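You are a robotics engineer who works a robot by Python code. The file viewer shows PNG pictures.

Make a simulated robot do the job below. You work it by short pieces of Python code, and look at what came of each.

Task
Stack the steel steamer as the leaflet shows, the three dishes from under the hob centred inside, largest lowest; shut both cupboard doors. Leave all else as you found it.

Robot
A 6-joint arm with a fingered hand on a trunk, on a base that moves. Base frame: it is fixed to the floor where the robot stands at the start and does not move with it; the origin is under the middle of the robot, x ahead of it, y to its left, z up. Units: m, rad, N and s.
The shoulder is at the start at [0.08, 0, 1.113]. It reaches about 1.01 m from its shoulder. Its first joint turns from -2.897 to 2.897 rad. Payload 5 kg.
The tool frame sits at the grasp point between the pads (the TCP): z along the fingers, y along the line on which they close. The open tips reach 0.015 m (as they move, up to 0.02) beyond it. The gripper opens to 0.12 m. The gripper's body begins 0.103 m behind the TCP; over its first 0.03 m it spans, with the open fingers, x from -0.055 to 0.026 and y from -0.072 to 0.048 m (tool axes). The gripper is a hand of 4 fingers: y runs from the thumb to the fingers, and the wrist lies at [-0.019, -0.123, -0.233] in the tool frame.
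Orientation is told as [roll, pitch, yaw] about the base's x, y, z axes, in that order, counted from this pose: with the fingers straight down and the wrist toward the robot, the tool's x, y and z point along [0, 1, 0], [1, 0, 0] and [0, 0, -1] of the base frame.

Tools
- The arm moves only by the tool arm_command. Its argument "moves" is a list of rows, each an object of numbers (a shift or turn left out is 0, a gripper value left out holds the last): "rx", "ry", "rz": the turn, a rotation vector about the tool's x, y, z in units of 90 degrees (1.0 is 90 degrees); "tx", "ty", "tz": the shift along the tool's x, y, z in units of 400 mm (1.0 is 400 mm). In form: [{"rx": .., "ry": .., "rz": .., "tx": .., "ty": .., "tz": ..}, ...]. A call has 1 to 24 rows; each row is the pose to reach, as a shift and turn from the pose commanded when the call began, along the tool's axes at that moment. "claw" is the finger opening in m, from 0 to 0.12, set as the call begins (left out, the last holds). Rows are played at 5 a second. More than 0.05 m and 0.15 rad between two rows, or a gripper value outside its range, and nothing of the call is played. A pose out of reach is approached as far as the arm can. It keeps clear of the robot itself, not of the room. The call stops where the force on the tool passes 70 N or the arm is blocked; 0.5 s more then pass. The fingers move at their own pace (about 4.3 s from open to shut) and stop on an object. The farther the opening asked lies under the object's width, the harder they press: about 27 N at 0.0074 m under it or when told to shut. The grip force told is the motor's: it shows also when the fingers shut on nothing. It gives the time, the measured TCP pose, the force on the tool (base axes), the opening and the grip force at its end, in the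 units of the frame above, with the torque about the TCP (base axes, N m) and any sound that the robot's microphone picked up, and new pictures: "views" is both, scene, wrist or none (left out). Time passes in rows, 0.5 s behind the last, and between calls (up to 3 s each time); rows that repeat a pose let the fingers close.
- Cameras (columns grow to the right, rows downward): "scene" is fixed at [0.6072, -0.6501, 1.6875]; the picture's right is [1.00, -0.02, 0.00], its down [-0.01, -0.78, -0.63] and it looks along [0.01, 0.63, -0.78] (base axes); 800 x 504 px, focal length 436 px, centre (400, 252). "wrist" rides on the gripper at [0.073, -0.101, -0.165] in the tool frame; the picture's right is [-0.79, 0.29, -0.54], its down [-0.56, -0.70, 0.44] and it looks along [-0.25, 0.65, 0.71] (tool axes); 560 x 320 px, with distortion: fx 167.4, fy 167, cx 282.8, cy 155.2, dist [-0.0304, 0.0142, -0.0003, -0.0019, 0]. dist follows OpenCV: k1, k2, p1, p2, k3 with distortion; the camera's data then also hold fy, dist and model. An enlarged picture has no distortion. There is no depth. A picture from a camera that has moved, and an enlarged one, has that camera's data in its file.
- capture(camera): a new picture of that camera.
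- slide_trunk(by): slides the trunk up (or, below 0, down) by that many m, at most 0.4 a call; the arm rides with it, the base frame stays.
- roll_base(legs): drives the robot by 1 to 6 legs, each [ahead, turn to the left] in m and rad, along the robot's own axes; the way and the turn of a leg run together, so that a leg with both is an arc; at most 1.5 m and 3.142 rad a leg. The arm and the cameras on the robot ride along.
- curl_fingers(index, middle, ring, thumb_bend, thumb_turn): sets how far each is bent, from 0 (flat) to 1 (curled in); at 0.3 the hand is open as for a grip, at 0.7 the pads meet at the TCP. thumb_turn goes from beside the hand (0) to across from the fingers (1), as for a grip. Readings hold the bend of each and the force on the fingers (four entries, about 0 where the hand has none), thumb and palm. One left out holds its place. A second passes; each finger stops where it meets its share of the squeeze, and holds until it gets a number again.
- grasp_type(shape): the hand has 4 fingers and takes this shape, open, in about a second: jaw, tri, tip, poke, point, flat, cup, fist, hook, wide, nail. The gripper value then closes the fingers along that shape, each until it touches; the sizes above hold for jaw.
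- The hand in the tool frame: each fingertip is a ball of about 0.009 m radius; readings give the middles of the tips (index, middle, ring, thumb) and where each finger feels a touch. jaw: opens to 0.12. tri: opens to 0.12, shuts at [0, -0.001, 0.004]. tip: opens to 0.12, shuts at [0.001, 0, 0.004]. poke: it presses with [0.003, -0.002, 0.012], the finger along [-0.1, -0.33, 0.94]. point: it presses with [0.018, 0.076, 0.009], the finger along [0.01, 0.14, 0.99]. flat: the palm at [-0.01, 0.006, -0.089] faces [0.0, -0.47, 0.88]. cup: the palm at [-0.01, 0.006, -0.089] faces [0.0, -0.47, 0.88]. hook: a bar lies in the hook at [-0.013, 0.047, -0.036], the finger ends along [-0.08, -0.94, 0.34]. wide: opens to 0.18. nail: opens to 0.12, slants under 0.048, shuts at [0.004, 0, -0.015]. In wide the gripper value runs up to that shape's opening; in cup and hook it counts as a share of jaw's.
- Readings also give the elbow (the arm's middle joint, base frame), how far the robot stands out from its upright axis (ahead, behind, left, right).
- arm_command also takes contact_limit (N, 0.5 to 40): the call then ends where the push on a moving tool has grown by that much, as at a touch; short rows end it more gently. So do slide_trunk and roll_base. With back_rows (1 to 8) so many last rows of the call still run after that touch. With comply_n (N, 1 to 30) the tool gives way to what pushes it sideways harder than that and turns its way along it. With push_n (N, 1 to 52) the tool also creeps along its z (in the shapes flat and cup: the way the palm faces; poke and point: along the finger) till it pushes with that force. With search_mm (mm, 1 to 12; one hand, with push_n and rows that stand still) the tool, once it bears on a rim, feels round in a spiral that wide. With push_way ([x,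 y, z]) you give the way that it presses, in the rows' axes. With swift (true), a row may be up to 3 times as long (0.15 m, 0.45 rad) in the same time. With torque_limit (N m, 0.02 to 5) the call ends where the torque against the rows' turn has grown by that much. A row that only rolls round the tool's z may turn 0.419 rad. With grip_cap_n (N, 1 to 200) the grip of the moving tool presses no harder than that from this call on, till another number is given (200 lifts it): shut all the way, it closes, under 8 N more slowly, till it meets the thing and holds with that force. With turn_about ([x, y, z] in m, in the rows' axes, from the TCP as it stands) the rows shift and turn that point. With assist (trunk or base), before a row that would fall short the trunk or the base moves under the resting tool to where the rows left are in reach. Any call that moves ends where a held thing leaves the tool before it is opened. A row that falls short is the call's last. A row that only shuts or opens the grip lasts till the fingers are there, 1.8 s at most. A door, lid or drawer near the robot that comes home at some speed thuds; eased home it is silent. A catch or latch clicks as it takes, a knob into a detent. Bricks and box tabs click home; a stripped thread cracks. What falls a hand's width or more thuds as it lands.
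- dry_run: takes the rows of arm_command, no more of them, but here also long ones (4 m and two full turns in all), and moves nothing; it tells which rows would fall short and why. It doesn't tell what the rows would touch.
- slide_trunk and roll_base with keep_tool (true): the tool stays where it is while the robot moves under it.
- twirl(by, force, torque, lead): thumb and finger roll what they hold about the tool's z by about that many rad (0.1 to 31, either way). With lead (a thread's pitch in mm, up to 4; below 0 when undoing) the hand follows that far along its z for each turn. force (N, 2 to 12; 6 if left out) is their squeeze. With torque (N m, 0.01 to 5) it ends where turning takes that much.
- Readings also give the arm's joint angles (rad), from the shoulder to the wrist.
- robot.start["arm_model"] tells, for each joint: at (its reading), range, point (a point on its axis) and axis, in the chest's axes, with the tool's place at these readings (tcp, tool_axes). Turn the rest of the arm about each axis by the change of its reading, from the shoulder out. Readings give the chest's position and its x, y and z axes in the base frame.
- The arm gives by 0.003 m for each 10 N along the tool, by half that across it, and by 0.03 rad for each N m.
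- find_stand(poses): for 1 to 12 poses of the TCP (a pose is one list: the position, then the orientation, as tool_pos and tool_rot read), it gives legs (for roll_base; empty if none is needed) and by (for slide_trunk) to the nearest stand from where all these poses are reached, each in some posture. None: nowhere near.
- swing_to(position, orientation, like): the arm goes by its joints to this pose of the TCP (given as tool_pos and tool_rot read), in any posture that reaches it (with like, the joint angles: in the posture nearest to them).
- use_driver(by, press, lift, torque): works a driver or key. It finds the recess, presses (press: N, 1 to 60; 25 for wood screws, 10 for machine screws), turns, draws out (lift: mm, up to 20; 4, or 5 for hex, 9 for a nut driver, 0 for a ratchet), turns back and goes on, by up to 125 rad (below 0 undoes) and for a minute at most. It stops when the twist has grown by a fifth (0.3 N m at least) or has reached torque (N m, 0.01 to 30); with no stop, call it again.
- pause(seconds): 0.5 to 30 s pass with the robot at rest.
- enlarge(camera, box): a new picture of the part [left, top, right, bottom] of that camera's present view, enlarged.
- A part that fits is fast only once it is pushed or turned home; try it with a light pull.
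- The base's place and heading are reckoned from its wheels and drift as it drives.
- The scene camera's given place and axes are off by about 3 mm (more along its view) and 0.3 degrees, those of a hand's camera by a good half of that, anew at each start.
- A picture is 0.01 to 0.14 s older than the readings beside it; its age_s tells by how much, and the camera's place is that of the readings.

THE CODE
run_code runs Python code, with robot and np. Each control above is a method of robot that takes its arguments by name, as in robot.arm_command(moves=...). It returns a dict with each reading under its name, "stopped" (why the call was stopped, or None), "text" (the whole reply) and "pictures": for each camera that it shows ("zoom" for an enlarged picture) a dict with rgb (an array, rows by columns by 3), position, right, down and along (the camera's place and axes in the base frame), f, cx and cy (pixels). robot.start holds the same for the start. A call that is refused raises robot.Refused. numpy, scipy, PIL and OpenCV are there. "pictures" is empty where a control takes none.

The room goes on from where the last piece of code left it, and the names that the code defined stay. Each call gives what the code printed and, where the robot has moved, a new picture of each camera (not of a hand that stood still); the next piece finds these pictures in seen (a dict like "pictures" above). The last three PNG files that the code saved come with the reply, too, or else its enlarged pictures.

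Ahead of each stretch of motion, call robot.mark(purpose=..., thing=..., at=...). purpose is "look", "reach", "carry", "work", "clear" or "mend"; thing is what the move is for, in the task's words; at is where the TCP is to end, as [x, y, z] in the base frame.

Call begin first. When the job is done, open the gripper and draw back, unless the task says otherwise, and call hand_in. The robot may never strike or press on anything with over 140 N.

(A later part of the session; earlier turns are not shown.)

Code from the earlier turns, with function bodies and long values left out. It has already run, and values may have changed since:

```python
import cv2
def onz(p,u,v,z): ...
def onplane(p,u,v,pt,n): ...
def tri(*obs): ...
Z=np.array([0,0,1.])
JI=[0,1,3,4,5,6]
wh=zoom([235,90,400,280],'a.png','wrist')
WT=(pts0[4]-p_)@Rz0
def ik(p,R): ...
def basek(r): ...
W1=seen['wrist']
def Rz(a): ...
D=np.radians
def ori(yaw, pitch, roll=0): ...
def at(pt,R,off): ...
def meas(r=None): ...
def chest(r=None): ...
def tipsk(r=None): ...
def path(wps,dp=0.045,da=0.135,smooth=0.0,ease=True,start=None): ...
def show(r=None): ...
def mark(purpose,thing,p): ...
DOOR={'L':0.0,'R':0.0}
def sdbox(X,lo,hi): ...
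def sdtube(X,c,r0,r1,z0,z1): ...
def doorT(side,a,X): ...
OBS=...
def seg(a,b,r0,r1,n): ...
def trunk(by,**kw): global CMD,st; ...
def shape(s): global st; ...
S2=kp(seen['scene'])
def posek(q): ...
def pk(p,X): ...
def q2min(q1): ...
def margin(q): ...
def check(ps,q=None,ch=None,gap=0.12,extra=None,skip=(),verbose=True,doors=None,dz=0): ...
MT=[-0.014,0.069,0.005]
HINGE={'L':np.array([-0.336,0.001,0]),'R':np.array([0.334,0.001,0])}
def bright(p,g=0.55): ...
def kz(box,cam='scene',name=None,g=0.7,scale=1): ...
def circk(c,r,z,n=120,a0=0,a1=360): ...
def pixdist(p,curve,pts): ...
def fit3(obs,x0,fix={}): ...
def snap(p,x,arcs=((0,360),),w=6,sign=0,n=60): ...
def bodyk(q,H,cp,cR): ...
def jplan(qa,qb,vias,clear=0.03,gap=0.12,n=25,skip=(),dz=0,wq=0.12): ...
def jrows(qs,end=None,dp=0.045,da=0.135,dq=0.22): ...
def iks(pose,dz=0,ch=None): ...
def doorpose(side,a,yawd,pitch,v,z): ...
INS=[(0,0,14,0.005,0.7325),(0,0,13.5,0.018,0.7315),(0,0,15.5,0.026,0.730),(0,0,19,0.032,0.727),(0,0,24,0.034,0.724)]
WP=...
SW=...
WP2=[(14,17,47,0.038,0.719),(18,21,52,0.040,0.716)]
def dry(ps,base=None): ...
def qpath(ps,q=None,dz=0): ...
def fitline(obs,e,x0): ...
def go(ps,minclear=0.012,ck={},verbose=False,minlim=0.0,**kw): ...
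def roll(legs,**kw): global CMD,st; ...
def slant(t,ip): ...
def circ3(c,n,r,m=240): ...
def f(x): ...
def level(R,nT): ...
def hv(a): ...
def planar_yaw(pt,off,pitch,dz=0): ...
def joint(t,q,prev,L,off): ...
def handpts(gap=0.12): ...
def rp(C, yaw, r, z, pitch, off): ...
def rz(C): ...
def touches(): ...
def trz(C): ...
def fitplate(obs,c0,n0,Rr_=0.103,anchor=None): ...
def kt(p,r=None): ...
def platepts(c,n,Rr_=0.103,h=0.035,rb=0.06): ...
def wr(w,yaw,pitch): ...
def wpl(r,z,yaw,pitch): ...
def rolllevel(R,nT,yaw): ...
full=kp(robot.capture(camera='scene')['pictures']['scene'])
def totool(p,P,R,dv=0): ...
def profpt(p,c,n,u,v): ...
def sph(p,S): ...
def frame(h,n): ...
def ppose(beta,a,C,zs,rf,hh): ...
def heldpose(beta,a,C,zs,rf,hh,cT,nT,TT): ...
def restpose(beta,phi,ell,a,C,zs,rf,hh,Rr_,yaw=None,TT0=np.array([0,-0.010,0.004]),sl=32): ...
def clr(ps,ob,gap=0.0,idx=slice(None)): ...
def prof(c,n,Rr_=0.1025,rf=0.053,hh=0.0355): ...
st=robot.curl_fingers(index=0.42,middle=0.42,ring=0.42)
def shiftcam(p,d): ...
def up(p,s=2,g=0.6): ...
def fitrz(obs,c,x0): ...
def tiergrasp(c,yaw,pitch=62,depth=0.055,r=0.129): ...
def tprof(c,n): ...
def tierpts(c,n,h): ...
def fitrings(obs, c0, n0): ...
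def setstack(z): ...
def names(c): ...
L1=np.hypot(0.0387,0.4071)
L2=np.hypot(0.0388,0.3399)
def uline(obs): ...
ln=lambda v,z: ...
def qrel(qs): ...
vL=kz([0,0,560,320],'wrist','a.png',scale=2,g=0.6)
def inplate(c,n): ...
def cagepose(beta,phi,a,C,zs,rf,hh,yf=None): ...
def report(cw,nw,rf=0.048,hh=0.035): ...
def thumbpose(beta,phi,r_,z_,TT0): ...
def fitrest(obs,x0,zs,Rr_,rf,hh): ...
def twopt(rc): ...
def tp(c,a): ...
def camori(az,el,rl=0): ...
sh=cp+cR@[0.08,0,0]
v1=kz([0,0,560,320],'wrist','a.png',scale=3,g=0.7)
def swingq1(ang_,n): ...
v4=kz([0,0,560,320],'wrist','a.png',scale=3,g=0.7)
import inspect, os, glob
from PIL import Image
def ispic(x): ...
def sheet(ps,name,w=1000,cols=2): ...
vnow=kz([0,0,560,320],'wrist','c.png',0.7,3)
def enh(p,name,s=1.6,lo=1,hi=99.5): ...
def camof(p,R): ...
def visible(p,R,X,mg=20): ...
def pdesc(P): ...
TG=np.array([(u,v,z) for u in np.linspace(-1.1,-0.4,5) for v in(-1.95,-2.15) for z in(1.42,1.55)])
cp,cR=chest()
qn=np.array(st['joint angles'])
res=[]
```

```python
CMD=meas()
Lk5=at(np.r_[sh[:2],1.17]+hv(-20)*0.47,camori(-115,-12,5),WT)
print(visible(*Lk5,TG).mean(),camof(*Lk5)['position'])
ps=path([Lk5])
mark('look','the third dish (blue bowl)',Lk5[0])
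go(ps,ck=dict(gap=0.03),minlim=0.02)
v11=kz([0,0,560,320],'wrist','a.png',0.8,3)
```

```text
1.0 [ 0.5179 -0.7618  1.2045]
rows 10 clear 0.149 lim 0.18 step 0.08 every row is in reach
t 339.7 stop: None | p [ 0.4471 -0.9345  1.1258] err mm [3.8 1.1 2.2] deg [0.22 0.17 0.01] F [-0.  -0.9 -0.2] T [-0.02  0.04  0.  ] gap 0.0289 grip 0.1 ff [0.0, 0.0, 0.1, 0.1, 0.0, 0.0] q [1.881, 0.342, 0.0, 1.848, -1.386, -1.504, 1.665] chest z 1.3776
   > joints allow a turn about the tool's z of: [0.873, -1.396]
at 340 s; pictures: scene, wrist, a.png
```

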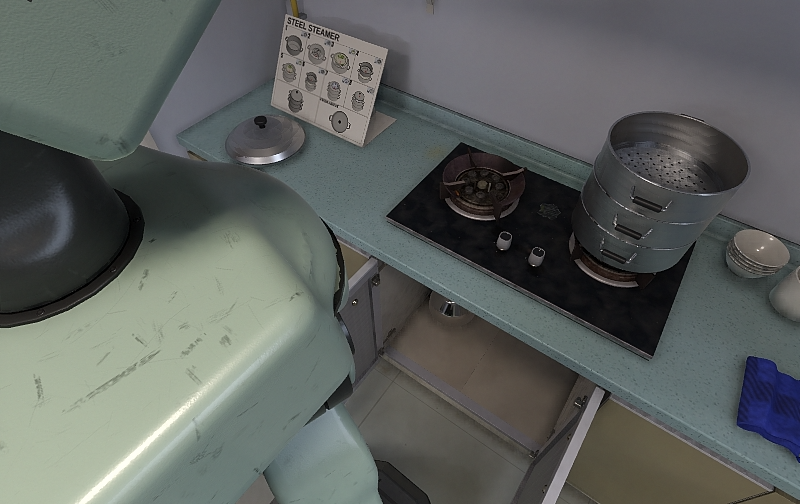

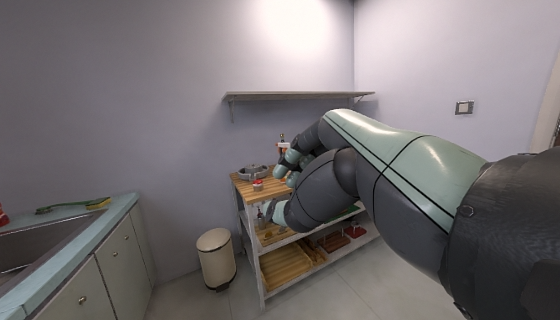

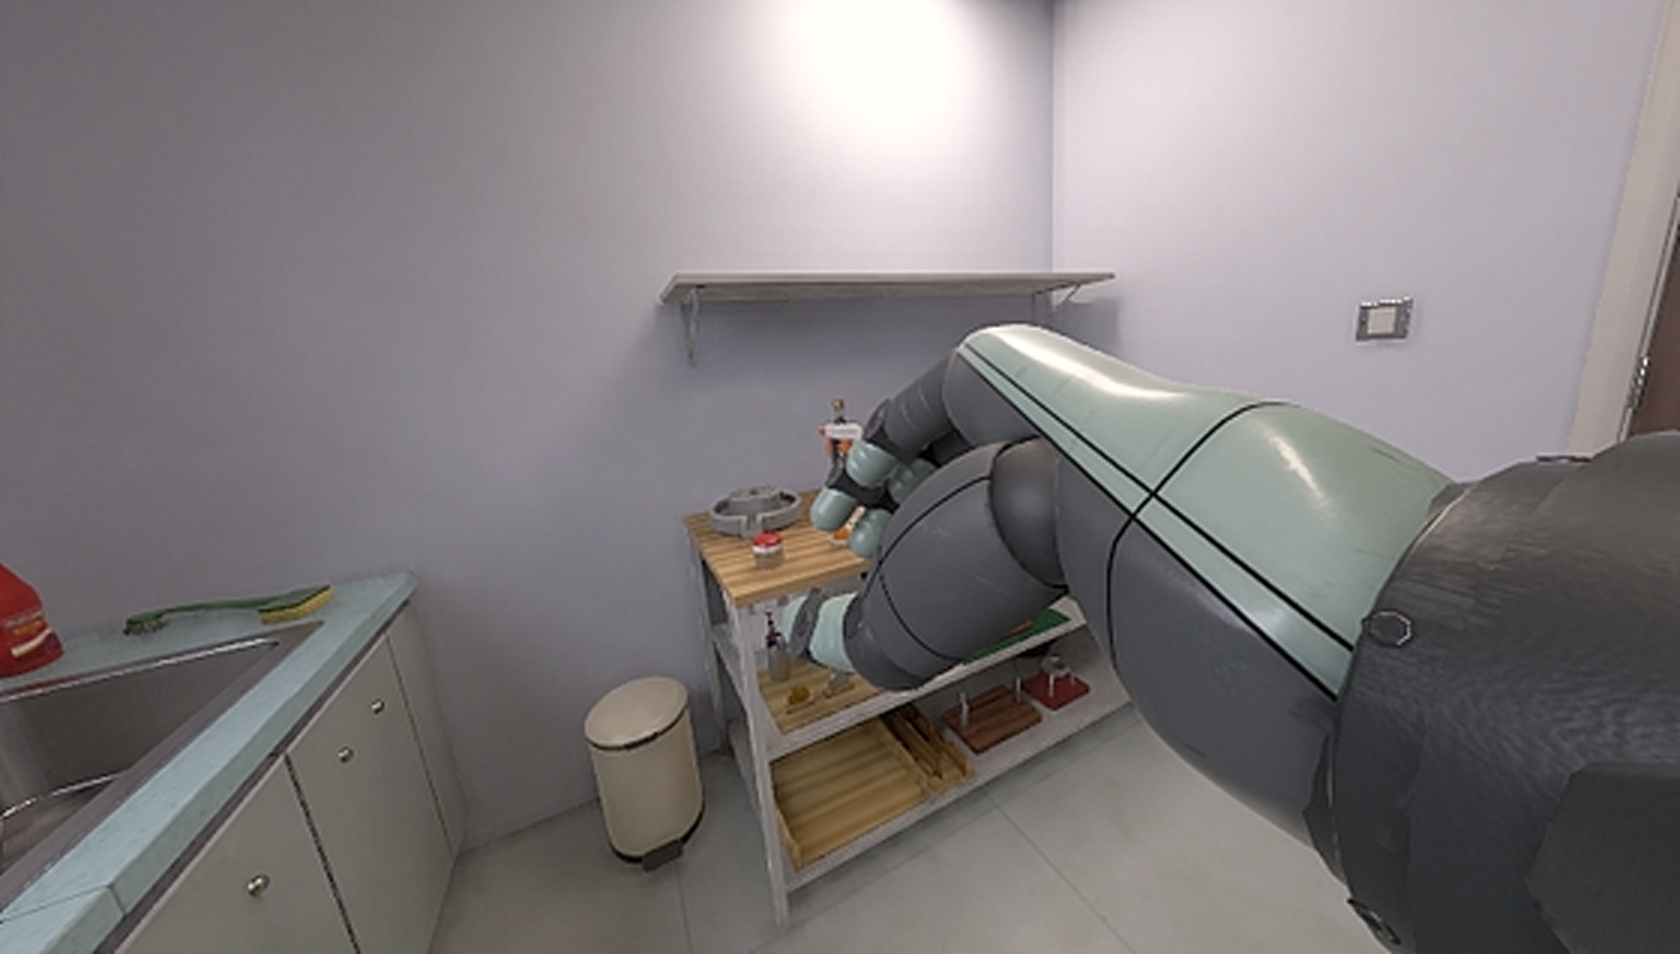

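```python
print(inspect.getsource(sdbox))
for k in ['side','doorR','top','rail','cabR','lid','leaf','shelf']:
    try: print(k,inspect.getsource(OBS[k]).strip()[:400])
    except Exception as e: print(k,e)
print(MT,WT,L1,L2)
GD=dict(A=dict(H=np.array([1.01,-0.048,0]),n=0,sg=-1,L=0.395,a=0),Bd=dict(H=np.array([1.01,-0.843,0]),n=0,sg=1,L=0.398,a=0),
        C=dict(H=np.array([1.01,-1.30,0]),n=0,sg=-1,L=0.375,a=0),Dd=dict(H=np.array([1.01,-2.055,0]),n=0,sg=1,L=0.375,a=0))
def gaxes(g,a):
    n=g['n']+g['sg']*a
    return hv(n+90*g['sg']),hv(n)     # along the door from the hinge, inward normal
def gpt(g,a,s,d,z):
    e,n=gaxes(g,a);return g['H']+e*s+n*d+Z*z
def gpose(g,a,yawd,pitch,d,z,s=None):
    s=g['L']-0.09 if s is None else s
    return at(gpt(g,a,s,d,z),ori(g['n']+g['sg']*yawd,pitch),MT)
def gsd(k):
    def f(X):
        g=GD[k];e,n=gaxes(g,DOOR[k]);Y=X-g['H'];return sdbox(np.c_[Y@e,Y@n,Y[:,2]],[0,0,0.11],[g['L'],0.019,0.721])
    return f
for k in GD: DOOR[k]=0;OBS['door'+k]=gsd(k)
print(gpt(GD['Bd'],0,0.39,0,0),gpt(GD['Bd'],90,0.39,0,0),gpt(GD['A'],90,0.39,0,0))
```

```text
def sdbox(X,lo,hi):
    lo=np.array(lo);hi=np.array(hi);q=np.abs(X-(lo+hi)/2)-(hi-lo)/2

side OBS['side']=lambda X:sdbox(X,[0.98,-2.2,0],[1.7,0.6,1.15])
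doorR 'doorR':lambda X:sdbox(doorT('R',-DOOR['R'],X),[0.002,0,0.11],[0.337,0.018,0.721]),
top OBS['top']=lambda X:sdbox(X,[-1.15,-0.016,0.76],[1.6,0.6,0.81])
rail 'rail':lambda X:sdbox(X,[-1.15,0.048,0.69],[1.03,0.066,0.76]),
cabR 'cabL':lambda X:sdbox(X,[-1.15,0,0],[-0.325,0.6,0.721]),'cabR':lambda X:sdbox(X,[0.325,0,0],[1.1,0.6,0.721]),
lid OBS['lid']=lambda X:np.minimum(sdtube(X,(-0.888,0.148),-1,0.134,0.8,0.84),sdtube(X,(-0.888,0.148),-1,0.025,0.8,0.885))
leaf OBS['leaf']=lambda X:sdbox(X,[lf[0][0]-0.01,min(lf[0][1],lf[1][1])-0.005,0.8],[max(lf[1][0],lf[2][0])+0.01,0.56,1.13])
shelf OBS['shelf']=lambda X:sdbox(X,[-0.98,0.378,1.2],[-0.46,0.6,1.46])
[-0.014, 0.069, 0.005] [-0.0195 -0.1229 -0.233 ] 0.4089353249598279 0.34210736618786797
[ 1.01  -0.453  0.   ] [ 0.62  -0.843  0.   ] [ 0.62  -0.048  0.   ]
at 340 s; pictures: none, as the robot has not moved
```

```python
SU=1.01
def setside(su):
    global SU;SU=su
    for k in GD: GD[k]['H'][0]=su
OBS['side']=lambda X:np.minimum(sdbox(X,[SU-0.016,-2.2,0.76],[1.7,0.6,0.81]),sdbox(X,[1.03,-2.2,0.8],[1.7,0.6,1.15]))
OBS['srail']=lambda X:sdbox(X,[SU+0.048,-2.2,0.69],[SU+0.066,0,0.76])
OBS['sbody']=lambda X:np.minimum.reduce([sdbox(X,[SU,-1.31,0],[1.7,-0.835,0.721]),sdbox(X,[SU-0.04,-1.19,0.2],[1.7,-0.95,0.68]),sdbox(X,[SU,-2.2,0],[1.7,0,0.115]),sdbox(X,[SU,-0.058,0],[1.7,0.1,0.721]),sdbox(X,[SU,-2.3,0],[1.7,-2.045,0.721])])
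OBS['table']=lambda X:np.minimum.reduce([sdbox(X,[-1.15,-2.2,0],[0.38,-1.59,1.1]),sdbox(X,[0.43,-2.2,0],[0.72,-1.9,0.45]),sdbox(X,[-2,-2.5,0],[2,-2.2,3])])
def chestat(x,y,hd,z): return np.array([x,y,z]),Rz(D(hd))
g=GD['Bd']
seq=[(0,0,14,-0.09,0.735)]+INS+WP[:2]+[(7,8,37,0.035,0.721),(11,13,42,0.037,0.720)]+WP2+SW
for (x,y,hd,z) in[(0.005,-0.596,0,0.88),(0.152,-0.627,-12,0.98),(0.152,-0.627,-12,1.03),(0.25,-0.66,-15,1.1),(0.25,-0.66,-15,1.15)]:
    o=check([gpose(g,*s) for s in seq],q=np.array([0,0.3,0,1,0,0.5,0]),ch=chestat(x,y,hd,z),doors=[{'Bd':s[0]} for s in seq],verbose=(z==1.1))
    print((x,y,hd,z),'clear',np.round([a[1] for a in o],3),'lim',np.round([a[2] for a in o],2),'q6',np.round([a[0][5] for a in o],2))
```

```text
(0.005, -0.596, 0, 0.88) clear [ 0.069  0.003  0.    -0.001 -0.002 -0.004 -0.004 -0.004 -0.003 -0.002 -0.001 -0.002 -0.004 -0.002 -0.001 -0.001 -0.002 -0.001 -0.002] lim [0.77 0.83 0.7  0.7  0.76 0.87 1.01 1.02 1.   0.99 1.   0.98 0.77 0.65 0.55 0.48 0.43 0.39 0.36] q6 [ 0.13  0.34  0.41  0.37  0.26  0.11 -0.08 -0.26 -0.46 -0.67 -0.85 -1.02 -1.24 -1.36 -1.46 -1.52 -1.57 -1.61 -1.65]
(0.152, -0.627, -12, 0.98) clear [ 0.069  0.003  0.    -0.001 -0.002 -0.004 -0.004 -0.004 -0.003 -0.002 -0.001 -0.002 -0.004 -0.002 -0.001 -0.001 -0.002 -0.001 -0.002] lim [ 0.39  0.63  0.67  0.68  0.67  0.66  0.63  0.09 -0.26 -0.03  0.08  0.16  0.22  0.27  0.27  0.18  0.13  0.12  0.2 ] q6 [0.31 0.36 0.4  0.35 0.27 0.19 0.17 0.28 0.44 0.63 0.82 1.   1.23 1.32 1.4  1.45 1.5  1.57 1.66]
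(0.152, -0.627, -12, 1.03) clear [ 0.069  0.003  0.    -0.001 -0.002 -0.004 -0.004 -0.004 -0.003 -0.002 -0.001 -0.002 -0.004 -0.002 -0.001 -0.001 -0.002 -0.001 -0.002] lim [ 0.39  0.64  0.69  0.69  0.68  0.66  0.62  0.4  -0.25  0.04  0.14  0.2   0.25  0.32  0.33  0.26  0.21  0.2   0.28] q6 [0.43 0.5  0.54 0.49 0.39 0.26 0.16 0.16 0.3  0.5  0.69 0.88 1.1  1.2  1.27 1.32 1.38 1.46 1.58]
0 [ 0.898 -0.521  0.669] [-0.68 -0.06  1.49  0.64  0.68 -0.7 ] lim 0.24 step 0.70 side 0.069 doorBd 0.082
1 [ 0.993 -0.521  0.667] [-0.59  0.17  1.21  0.5   0.67 -0.54] lim 0.45 step 0.28 doorBd 0.003 side 0.005
2 [ 1.007 -0.521  0.666] [-0.58  0.21  1.15  0.46  0.7  -0.5 ] lim 0.49 step 0.07 doorBd 0.000 side 0.004
3 [ 1.013 -0.521  0.665] [-0.58  0.21  1.17  0.5   0.64 -0.53] lim 0.49 step 0.05 doorBd -0.001 side 0.003
4 [ 1.015 -0.521  0.663] [-0.58  0.2   1.23  0.6   0.55 -0.63] lim 0.48 step 0.10 doorBd -0.002 side 0.002
5 [ 1.011 -0.521  0.663] [-0.58  0.17  1.34  0.83  0.43 -0.86] lim 0.45 step 0.23 doorBd -0.004 side 0.001
6 [ 0.997 -0.521  0.664] [-0.57  0.12  1.44  0.98  0.33 -1.01] lim 0.40 step 0.15 doorBd -0.004 side 0.000
7 [ 0.981 -0.522  0.666] [-0.56  0.07  1.58  1.53  0.23 -1.55] lim 0.35 step 0.55 doorBd -0.004 side 0.002
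8 [ 0.96  -0.526  0.669] [-0.52  0.03  1.71  2.51  0.2  -2.52] lim 0.31 step 0.98 doorBd -0.003 side 0.007
9 [ 0.936 -0.531  0.672] [-0.46 -0.02  1.83 -3.05  0.33  3.06] lim -0.19 step 5.58 doorBd -0.002 side 0.016
10 [ 0.917 -0.537  0.676] [-0.41 -0.03  1.92 -2.83  0.52  2.85] lim 0.03 step 0.22 doorBd -0.001 side 0.027
11 [ 0.894 -0.545  0.677] [-0.35 -0.04  2.   -2.72  0.71  2.74] lim 0.14 step 0.19 doorBd -0.002 side 0.043
12 [ 0.854 -0.561  0.678] [-0.28 -0.08  2.12 -2.65  0.93  2.67] lim 0.20 step 0.22 doorBd -0.004 side 0.076
13 [ 0.804 -0.582  0.677] [-0.2  -0.18  2.23 -2.56  0.99  2.59] lim 0.10 step 0.11 doorBd -0.002 side 0.121
14 [ 0.76  -0.608  0.676] [-0.1  -0.29  2.32 -2.5   1.04  2.52] lim -0.01 step 0.10 doorBd -0.001 side 0.163
15 [ 0.722 -0.641  0.675] [ 0.07 -0.38  2.38 -2.36  1.11  2.38] lim -0.10 step 0.17 doorBd -0.001 side 0.200
16 [ 0.688 -0.68   0.674] [ 0.3  -0.44  2.42 -2.23  1.22  2.23] lim -0.16 step 0.22 doorBd -0.002 side 0.234
17 [ 0.66  -0.728  0.674] [ 0.57 -0.43  2.41 -2.1   1.4   2.11] lim -0.15 step 0.27 doorBd -0.001 doorR 0.202
18 [ 0.641 -0.79   0.674] [ 0.81 -0.32  2.34 -1.99  1.62  2.04] lim 0.01 step 0.24 doorBd -0.002 doorR 0.212
(0.25, -0.66, -15, 1.1) clear [ 0.069  0.003  0.    -0.001 -0.002 -0.004 -0.004 -0.004 -0.003 -0.002 -0.001 -0.002 -0.004 -0.002 -0.001 -0.001 -0.002 -0.001 -0.002] lim [ 0.24  0.45  0.49  0.49  0.48  0.45  0.4   0.35  0.31 -0.19  0.03  0.14  0.2   0.1  -0.01 -0.1  -0.16 -0.15  0.01] q6 [0.68 0.67 0.7  0.64 0.55 0.43 0.33 0.23 0.2  0.33 0.52 0.71 0.93 0.99 1.04 1.11 1.22 1.4  1.62]
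(0.25, -0.66, -15, 1.15) clear [ 0.069  0.003  0.    -0.001 -0.002 -0.004 -0.004 -0.004 -0.003 -0.002 -0.001 -0.002 -0.004 -0.002 -0.001 -0.001 -0.002 -0.001 -0.002] lim [ 0.28  0.51  0.56  0.56  0.53  0.49  0.43  0.37  0.31 -0.12  0.14  0.21  0.17  0.06 -0.05 -0.13 -0.19 -0.18 -0.02] q6 [0.81 0.83 0.87 0.81 0.7  0.55 0.43 0.28 0.12 0.19 0.38 0.57 0.8  0.86 0.92 1.   1.13 1.32 1.55]
at 340 s; pictures: none, as the robot has not moved
```

```python
pre=gpose(g,0,2,14,-0.13,0.735,s=0.28)
mark('look','the third dish (blue bowl), next cupboard',pre[0])
b=basek(st)
roll([[0,-b[2]]],keep_tool=True)
print(st['stopped'])
vS1=kz([0,0,560,320],'wrist',None,0.7,2)
cp,cR=chest();sh=(cp+cR@[0.08,0,0])[:2];print(sh,cp)
dz=0.88-cp[2]
ps=path([(pre[0]-Z*dz,pre[1])])
o=check(ps);print(dry(ps))
```

```text
t 352.6 stop: None | p [ 0.453  -0.9239  1.125 ] err mm [0. 0. 0.] deg [0. 0. 0.] F [-0.5 -0.7 -0.2] T [-0.01 -0.01 -0.02] gap 0.0289 grip 0.1 ff [0.0, 0.0, 0.0, 0.0, 0.0, 0.0] q [0.204, 0.131, 0.0, 2.15, -1.47, -1.616, 1.593] chest z 1.3776
base [ 0.0043 -0.5994] 1.2649762927389063
None
[ 0.0824 -0.5936] [ 0.0024 -0.595   1.3776]
0 [ 0.469 -0.909  1.127] [ 0.16  0.11  2.14 -1.49 -1.57  1.61] lim 0.39 step 0.04 doorR 0.343 self 0.476
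1 [ 0.499 -0.882  1.13 ] [ 0.1   0.09  2.12 -1.52 -1.49  1.64] lim 0.37 step 0.08 doorR 0.341 side 0.468
2 [ 0.528 -0.854  1.133] [ 0.04  0.07  2.1  -1.54 -1.41  1.66] lim 0.35 step 0.09 doorR 0.340 side 0.459
3 [ 0.558 -0.827  1.136] [-0.01  0.06  2.07 -1.57 -1.31  1.68] lim 0.34 step 0.09 doorR 0.333 side 0.437
4 [ 0.587 -0.8    1.139] [-0.04  0.06  2.04 -1.59 -1.21  1.69] lim 0.34 step 0.10 doorR 0.326 side 0.413
5 [ 0.616 -0.773  1.142] [-0.06  0.06  2.01 -1.61 -1.1   1.71] lim 0.34 step 0.11 doorR 0.321 side 0.389
6 [ 0.646 -0.746  1.145] [-0.08  0.07  1.97 -1.63 -0.99  1.71] lim 0.35 step 0.12 doorR 0.317 side 0.364
7 [ 0.675 -0.718  1.148] [-0.08  0.09  1.93 -1.65 -0.86  1.72] lim 0.37 step 0.13 doorR 0.314 side 0.340
8 [ 0.705 -0.691  1.151] [-0.08  0.11  1.89 -1.66 -0.73  1.72] lim 0.39 step 0.13 doorR 0.313 side 0.314
9 [ 0.734 -0.664  1.154] [-0.07  0.14  1.85 -1.67 -0.59  1.73] lim 0.42 step 0.14 side 0.283 doorR 0.313
10 [ 0.764 -0.637  1.157] [-0.06  0.19  1.8  -1.69 -0.45  1.73] lim 0.47 step 0.14 side 0.252 doorR 0.316
11 [ 0.793 -0.61   1.16 ] [-0.04  0.24  1.74 -1.71 -0.31  1.74] lim 0.52 step 0.14 side 0.223 doorR 0.321
12 [ 0.823 -0.582  1.163] [-0.03  0.3   1.66 -1.77 -0.17  1.79] lim 0.58 step 0.14 side 0.195 doorR 0.325
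13 [ 0.846 -0.561  1.166] [-0.02  0.36  1.59 -2.07 -0.06  2.08] lim 0.64 step 0.30 side 0.173 doorR 0.330
14 [ 0.858 -0.55   1.167] [-0.01  0.39  1.56  2.96 -0.03 -2.96] lim -0.09 step 5.04 side 0.162 doorR 0.333
every row is in reach
at 353 s; pictures: scene, wrist, 615_zoom.png
```

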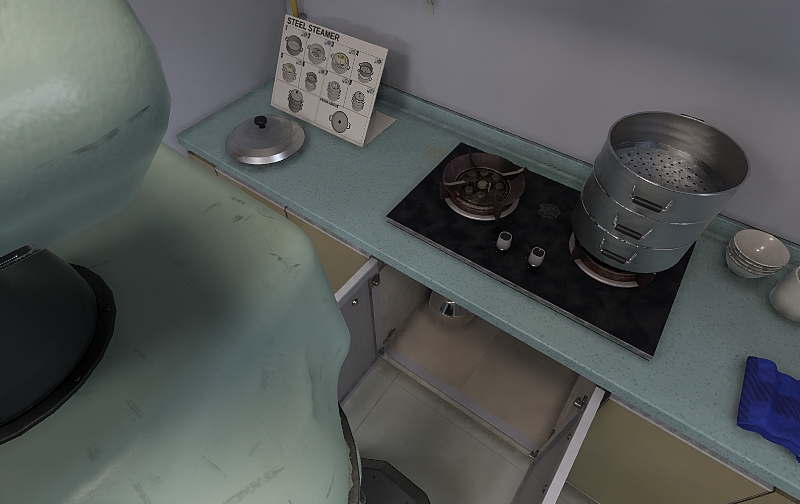

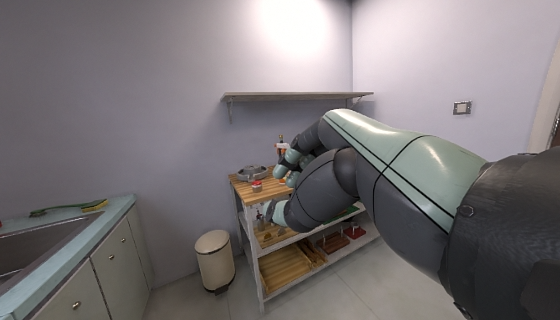

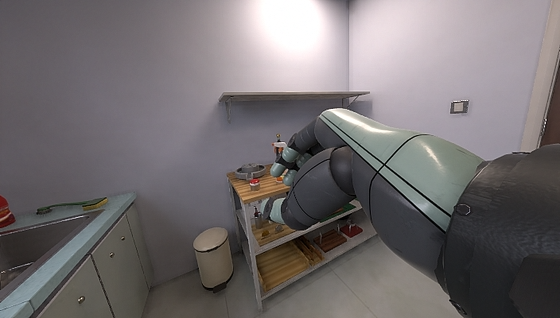

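```python
def jpath(qg,dp=0.045,da=0.135):
    qa=np.array(st['joint angles']);t=np.linspace(0,1,41)
    w=qrel([qa+(qg-qa)*x for x in t[1:]])
    return path(w,dp,da)
def planar_q(P,dz=0):
    cp,cR=chest();cp=cp+Z*dz
    sols=ik(cR.T@(P[0]-cp),cR.T@P[1]);return min(sols,key=lambda s:abs(s[0])+abs(s[4]))
CMD=meas()
qg=planar_q((pre[0],pre[1]),dz);print(qg)
qg[4]=0;qg[6]=0;qg[5]=0.03
ps=jpath(qg);print(pdesc(ps[-1]),pre[0])
go(ps,claw=0.12,minlim=-1,verbose=True)
vS1=kz([0,0,560,320],'wrist','a.png',0.7,3)
```

```text
[-0.012   0.3895  0.      1.556  -0.1843  0.0271  0.1865]
(array([ 0.8577, -0.5513,  1.1662]), 'yaw 1.7 pitch 76.1', 'x', array([-0.03,  1.  , -0.  ])) [ 0.858  -0.5498  0.6693]
rows 18 clear 0.145 lim 0.42 step 0.17 every row is in reach
0 [ 0.471 -0.922  1.121] [ 0.2   0.14  2.13 -1.44 -1.57  1.56] lim 0.42 step 0.04 doorR 0.345 side 0.475
1 [ 0.503 -0.916  1.114] [ 0.19  0.15  2.11 -1.37 -1.5   1.49] lim 0.43 step 0.07 doorR 0.344 side 0.456
2 [ 0.536 -0.907  1.107] [ 0.18  0.16  2.08 -1.31 -1.43  1.42] lim 0.44 step 0.07 doorR 0.343 side 0.438
3 [ 0.568 -0.896  1.1  ] [ 0.17  0.17  2.06 -1.24 -1.36  1.35] lim 0.45 step 0.07 doorR 0.342 side 0.423
4 [ 0.6   -0.882  1.093] [ 0.16  0.18  2.03 -1.17 -1.28  1.27] lim 0.46 step 0.08 doorR 0.341 side 0.409
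5 [ 0.631 -0.865  1.087] [ 0.15  0.19  2.   -1.1  -1.2   1.2 ] lim 0.47 step 0.08 doorR 0.341 side 0.379
6 [ 0.662 -0.845  1.082] [ 0.14  0.21  1.97 -1.03 -1.12  1.12] lim 0.49 step 0.08 doorR 0.340 side 0.340
7 [ 0.691 -0.822  1.077] [ 0.13  0.22  1.94 -0.96 -1.04  1.04] lim 0.50 step 0.08 side 0.304 doorR 0.339
8 [ 0.719 -0.796  1.074] [ 0.12  0.23  1.91 -0.88 -0.95  0.95] lim 0.51 step 0.09 side 0.270 doorR 0.338
9 [ 0.745 -0.768  1.073] [ 0.11  0.25  1.88 -0.8  -0.86  0.86] lim 0.53 step 0.09 side 0.238 doorR 0.337
10 [ 0.769 -0.738  1.075] [ 0.09  0.26  1.84 -0.71 -0.76  0.77] lim 0.54 step 0.10 side 0.210 doorR 0.337
11 [ 0.792 -0.706  1.079] [ 0.08  0.28  1.8  -0.62 -0.66  0.67] lim 0.56 step 0.10 side 0.186 doorR 0.336
12 [ 0.811 -0.672  1.086] [ 0.07  0.3   1.76 -0.52 -0.55  0.56] lim 0.58 step 0.11 side 0.167 doorR 0.335
13 [ 0.828 -0.638  1.098] [ 0.05  0.32  1.72 -0.41 -0.43  0.44] lim 0.60 step 0.12 side 0.152 doorR 0.334
14 [ 0.841 -0.606  1.114] [ 0.03  0.34  1.67 -0.29 -0.3   0.31] lim 0.62 step 0.13 side 0.145 doorR 0.334
15 [ 0.851 -0.577  1.136] [ 0.01  0.36  1.62 -0.16 -0.16  0.17] lim 0.64 step 0.14 side 0.147 doorR 0.333
16 [ 0.856 -0.558  1.156] [-0.    0.38  1.58 -0.   -0.03  0.  ] lim 0.66 step 0.17 side 0.156 doorR 0.333
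17 [ 0.858 -0.551  1.166] [-0.01  0.39  1.55 -0.07  0.03  0.07] lim 0.67 step 0.07 side 0.162 doorR 0.333
t 356.6 stop: None | p [ 0.8603 -0.5508  1.1687] err mm [2.5 0.5 2.5] deg [-0.17  0.21 -0.  ] F [ 0.5  1.9 -0.5] T [ 0.01 -0.    0.03] gap 0.1122 grip 0.2 ff [0.0, 0.0, 0.0, 0.0, 0.1, 0.1] q [-0.012, 0.393, 0.0, 1.559, -0.175, 0.021, 0.173] chest z 1.3776
   > joints allow a turn about the tool's z of: [0.0, 0.0]
at 357 s; pictures: scene, wrist, a.png
```

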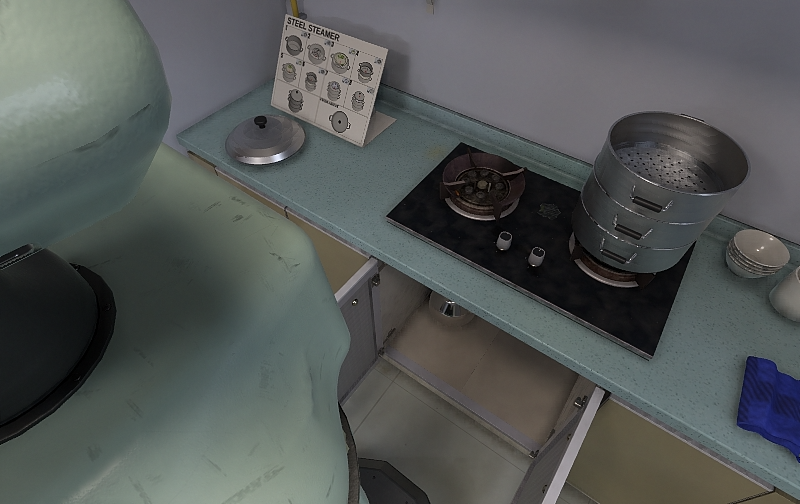

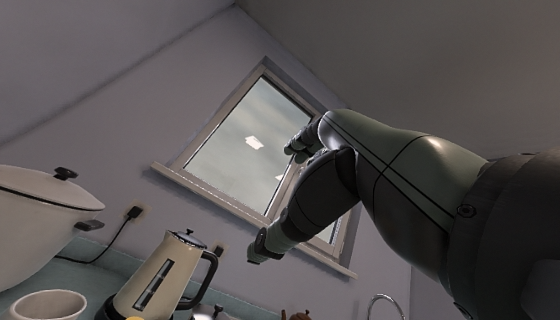

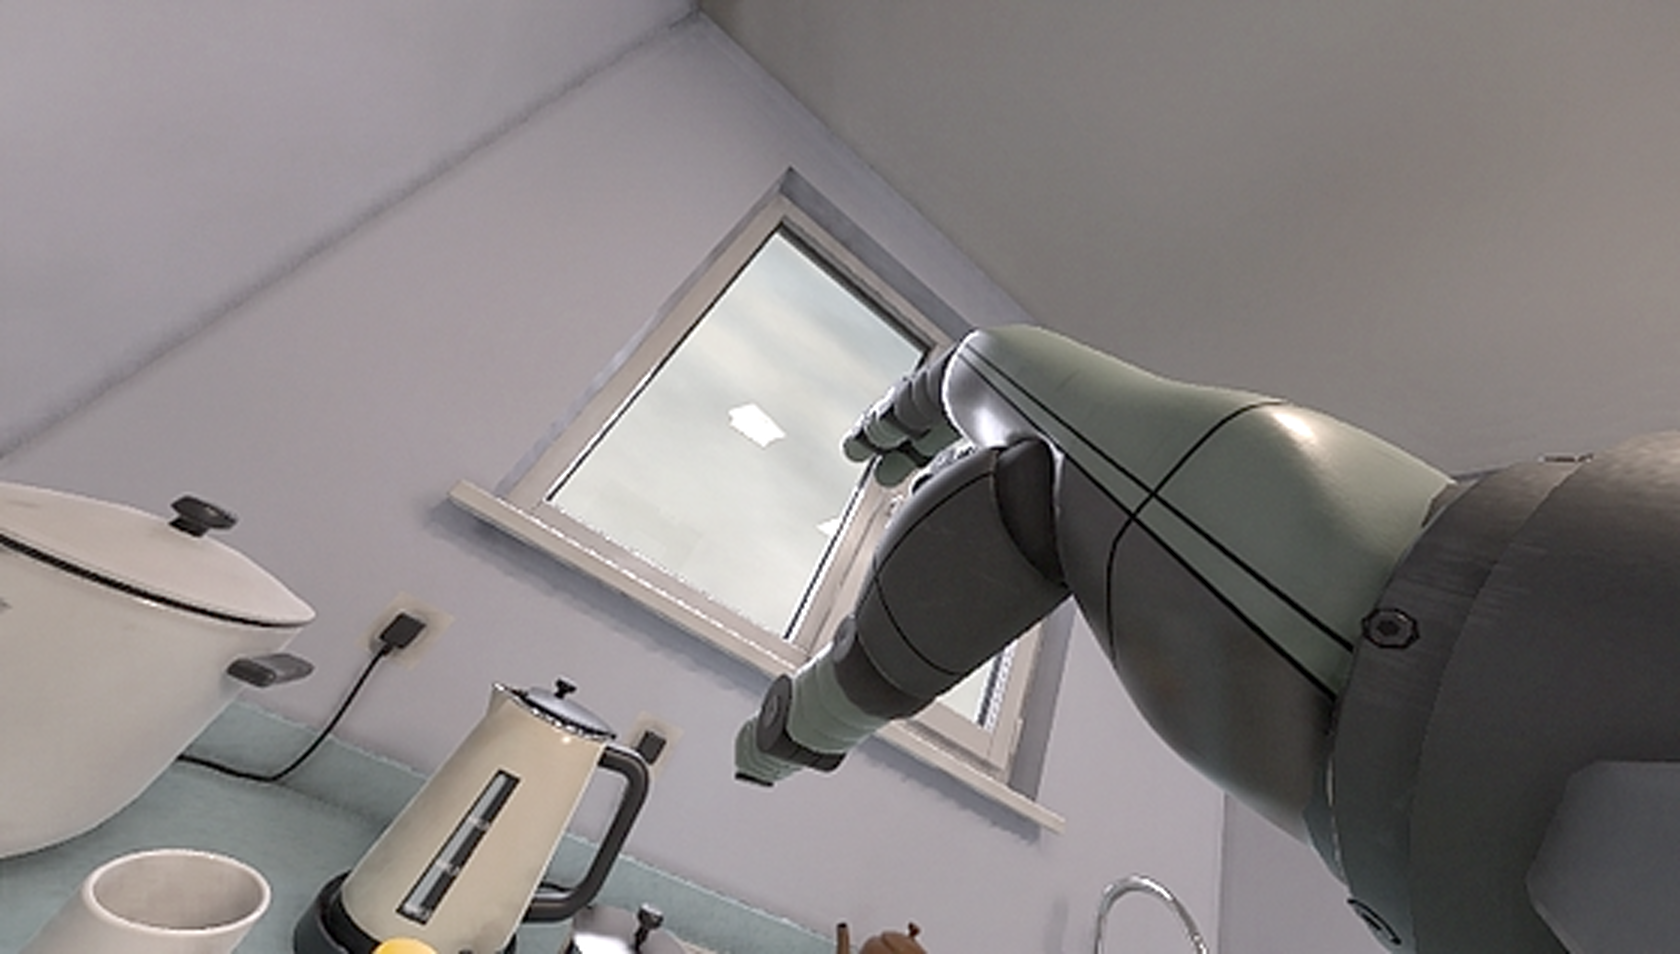

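```python
CMD=meas()
for d_ in(-0.1,-0.2,-0.3,-0.4,-0.5): check([CMD],dz=d_)
trunk(-0.34)
vS2=kz([0,0,560,320],'wrist','a.png',0.7,3)
trunk(0.88-st['chest position'][2])
vS3=kz([0,0,560,320],'wrist','b.png',0.7,3)
```

```text
0 [ 0.86  -0.551  1.169] [-0.01  0.49  1.71  0.01 -0.23 -0.02] lim 0.77 step 0.25 side 0.161 doorR 0.275
0 [ 0.86  -0.551  1.169] [-0.01  0.64  1.8   0.01 -0.46 -0.01] lim 0.77 step 0.49 side 0.161 doorR 0.238
0 [ 0.86  -0.551  1.169] [-0.01  0.82  1.82  0.   -0.66 -0.01] lim 0.75 step 0.68 side 0.161 doorR 0.225
0 [ 0.86  -0.551  1.169] [-0.01  1.03  1.76  0.   -0.82 -0.01] lim 0.81 step 0.84 side 0.161 doorR 0.222
0 [ 0.86  -0.551  1.169] [-0.01  1.25  1.63  0.   -0.91 -0.01] lim 0.91 step 0.93 side 0.161 doorR 0.212
t 363.3 stop: None | p [ 0.8594 -0.5506  0.829 ] err mm [-0.9  0.2  0.1] deg [ 0.12 -0.11  0.16] F [0.5 1.4 0.6] T [-0.02 -0.02  0.  ] gap 0.1122 grip 0.1 ff [0.0, 0.1, 0.0, 0.0, 0.0, 0.0] q [-0.014, 0.394, 0.0, 1.557, -0.019, 0.021, 0.017] chest z 1.0378
t 366.6 stop: None | p [ 0.859  -0.5518  0.6706] err mm [-1.3 -1.  -0.1] deg [ 0.09 -0.17 -0.18] F [-0.6  0.9  0.4] T [ 0.01 -0.01  0.  ] gap 0.1122 grip 0.1 ff [0.0, 0.0, 0.0, 0.0, 0.1, 0.0] q [-0.014, 0.394, 0.0, 1.557, -0.017, 0.021, 0.016] chest z 0.8796
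at 367 s; pictures: scene, wrist, a.png, b.png
```

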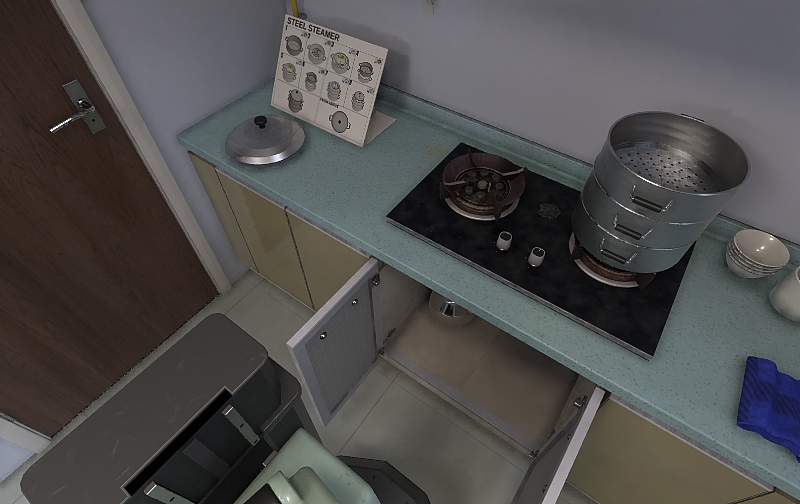

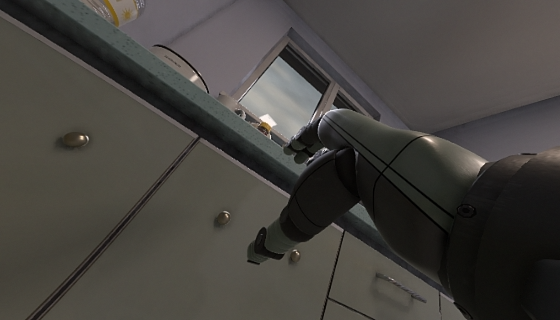

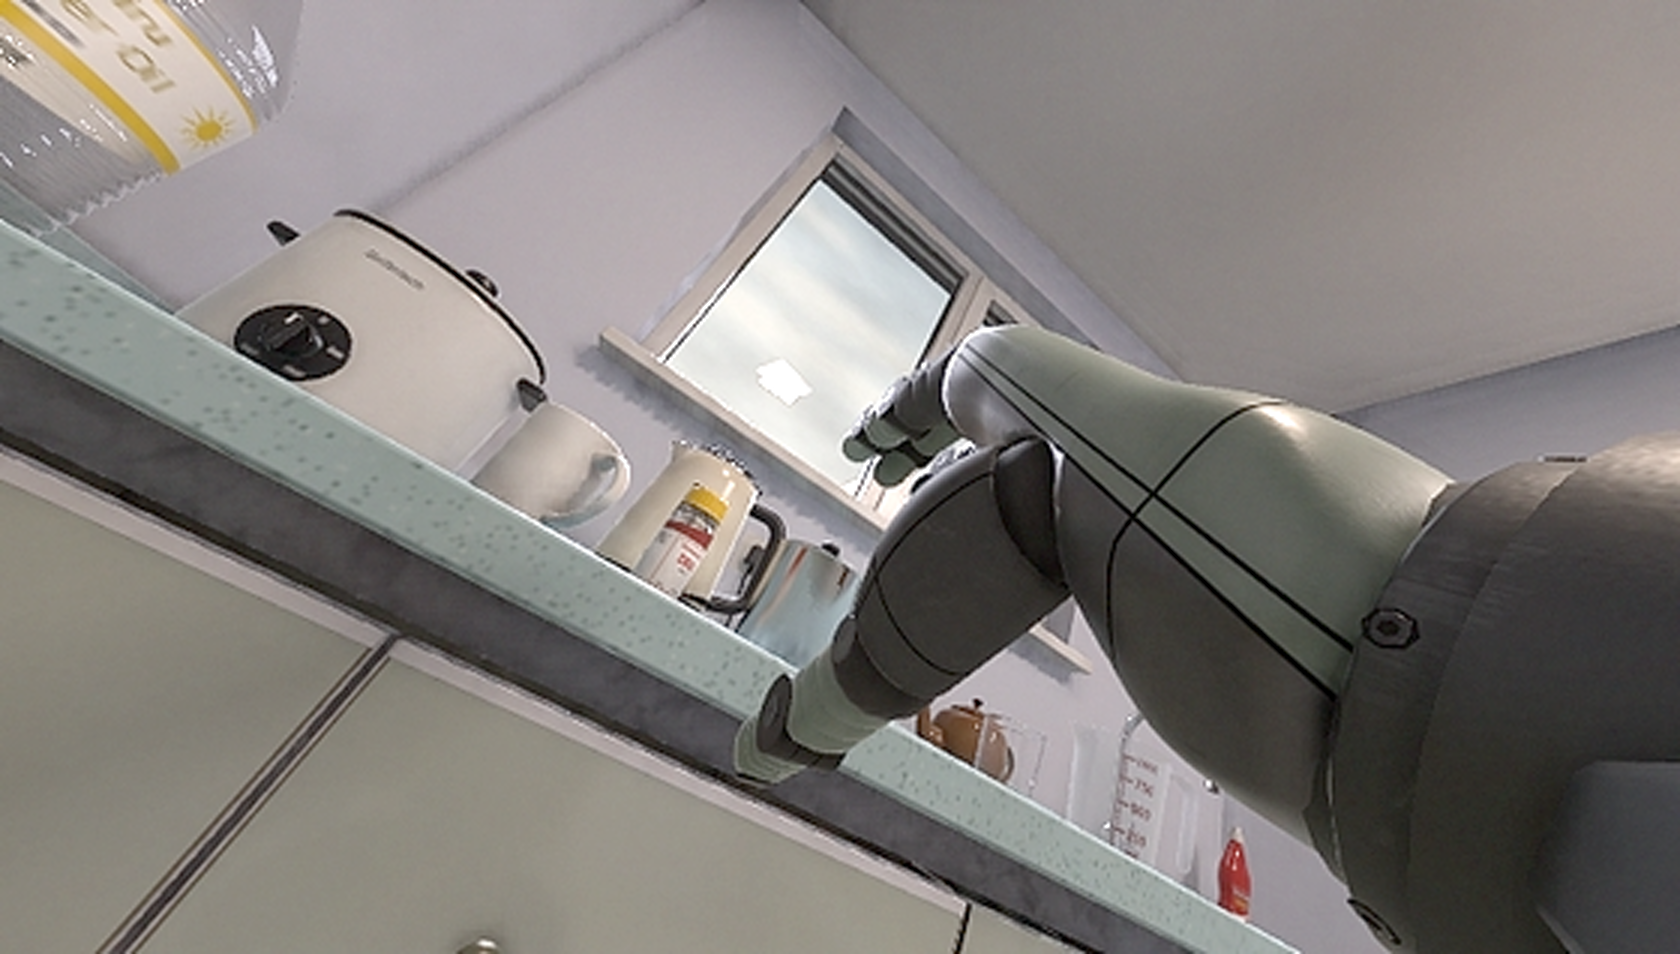

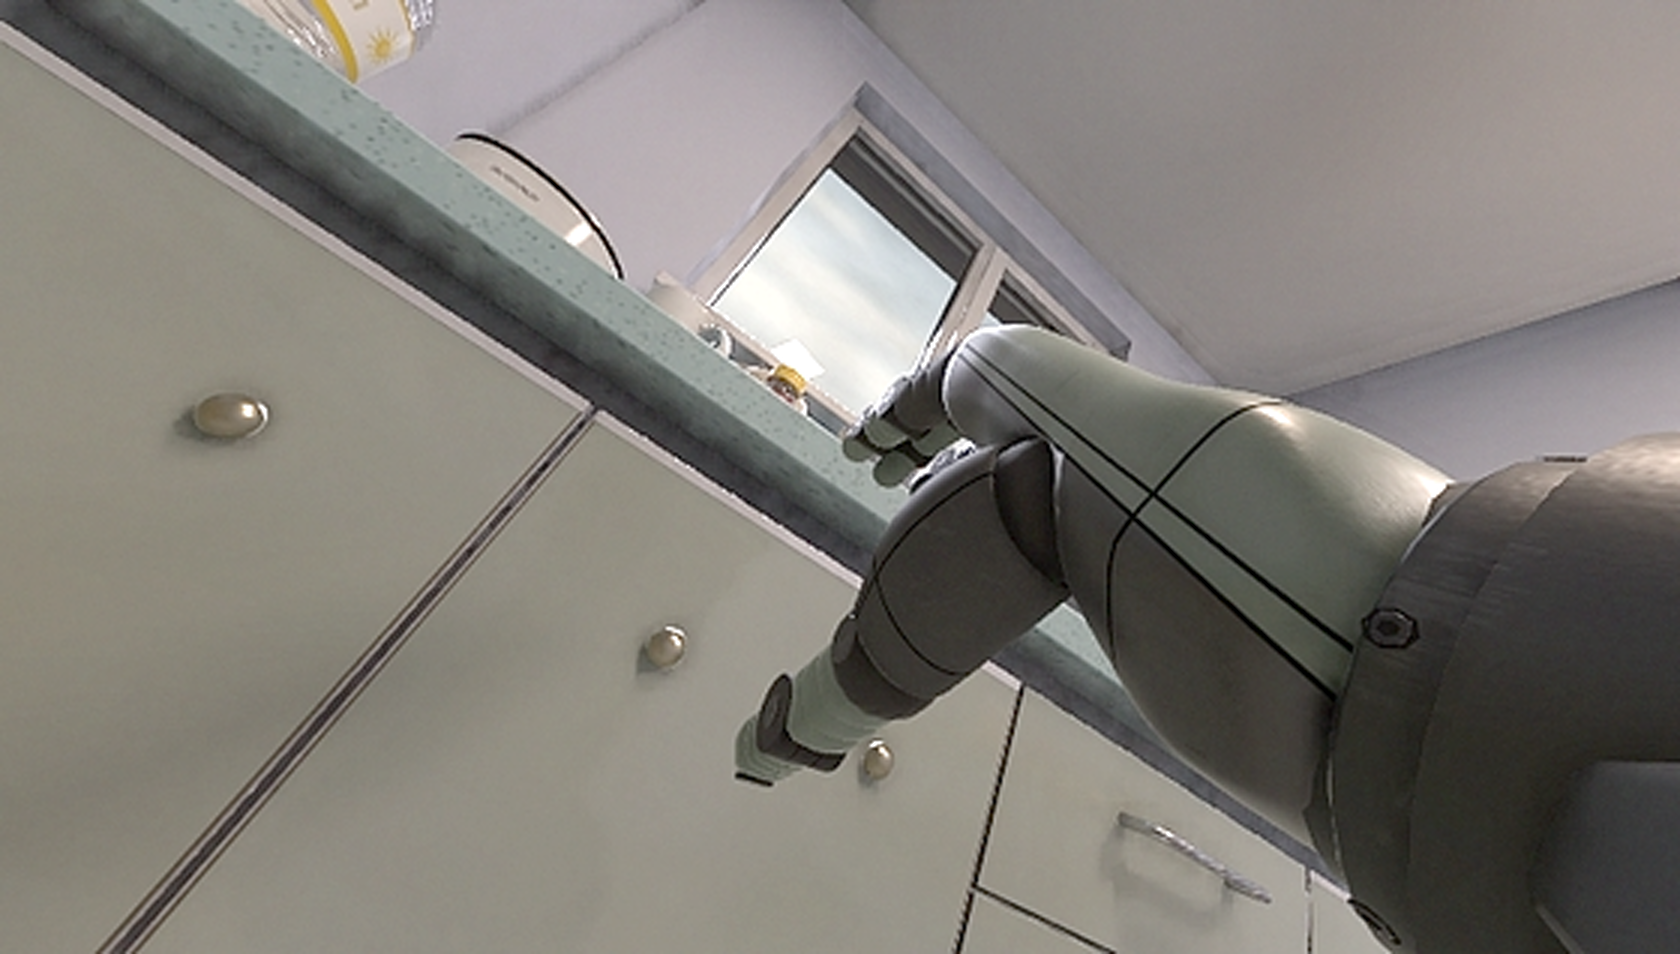

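```python
def crop(p,u,v,w=60,s=6):
    im=p['rgb'][max(0,v-w):v+w,u-w:u+w];im=cv2.resize(im,None,fx=s,fy=s,interpolation=cv2.INTER_CUBIC)
    o=np.zeros((2*w*s,2*w*s,3),np.uint8);o[:im.shape[0],:im.shape[1]]=im;return o
Image.fromarray(np.vstack([np.hstack([crop(vS2,385,645),crop(vS3,590,410)]),np.hstack([crop(vS2,965,900),crop(vS3,1022,685)])])).save('a.png')
print(tri((vS2,380,651),(vS3,590,407)),tri((vS2,968,908),(vS3,1023,682)))
print(st['fingertips'],tipsk())
```

```text
(array([ 0.9978, -0.4092,  0.7166]), [0.0009663989731355705, 0.0009663989731358507]) (array([ 1.0149, -0.8057,  0.7206]), [0.00044213714357495834, 0.0004421371435747877])
[[0.0088, 0.0689, 0.0023], [-0.0144, 0.0691, 0.0042], [-0.0366, 0.0686, 0.0009], [0.0005, -0.0698, 0.0013]] [[ 0.8776 -0.5423  0.7369]
 [ 0.8801 -0.5655  0.7367]
 [ 0.8774 -0.5878  0.7371]
 [ 0.8435 -0.5519  0.6025]]
at 367 s; pictures: a.png
```

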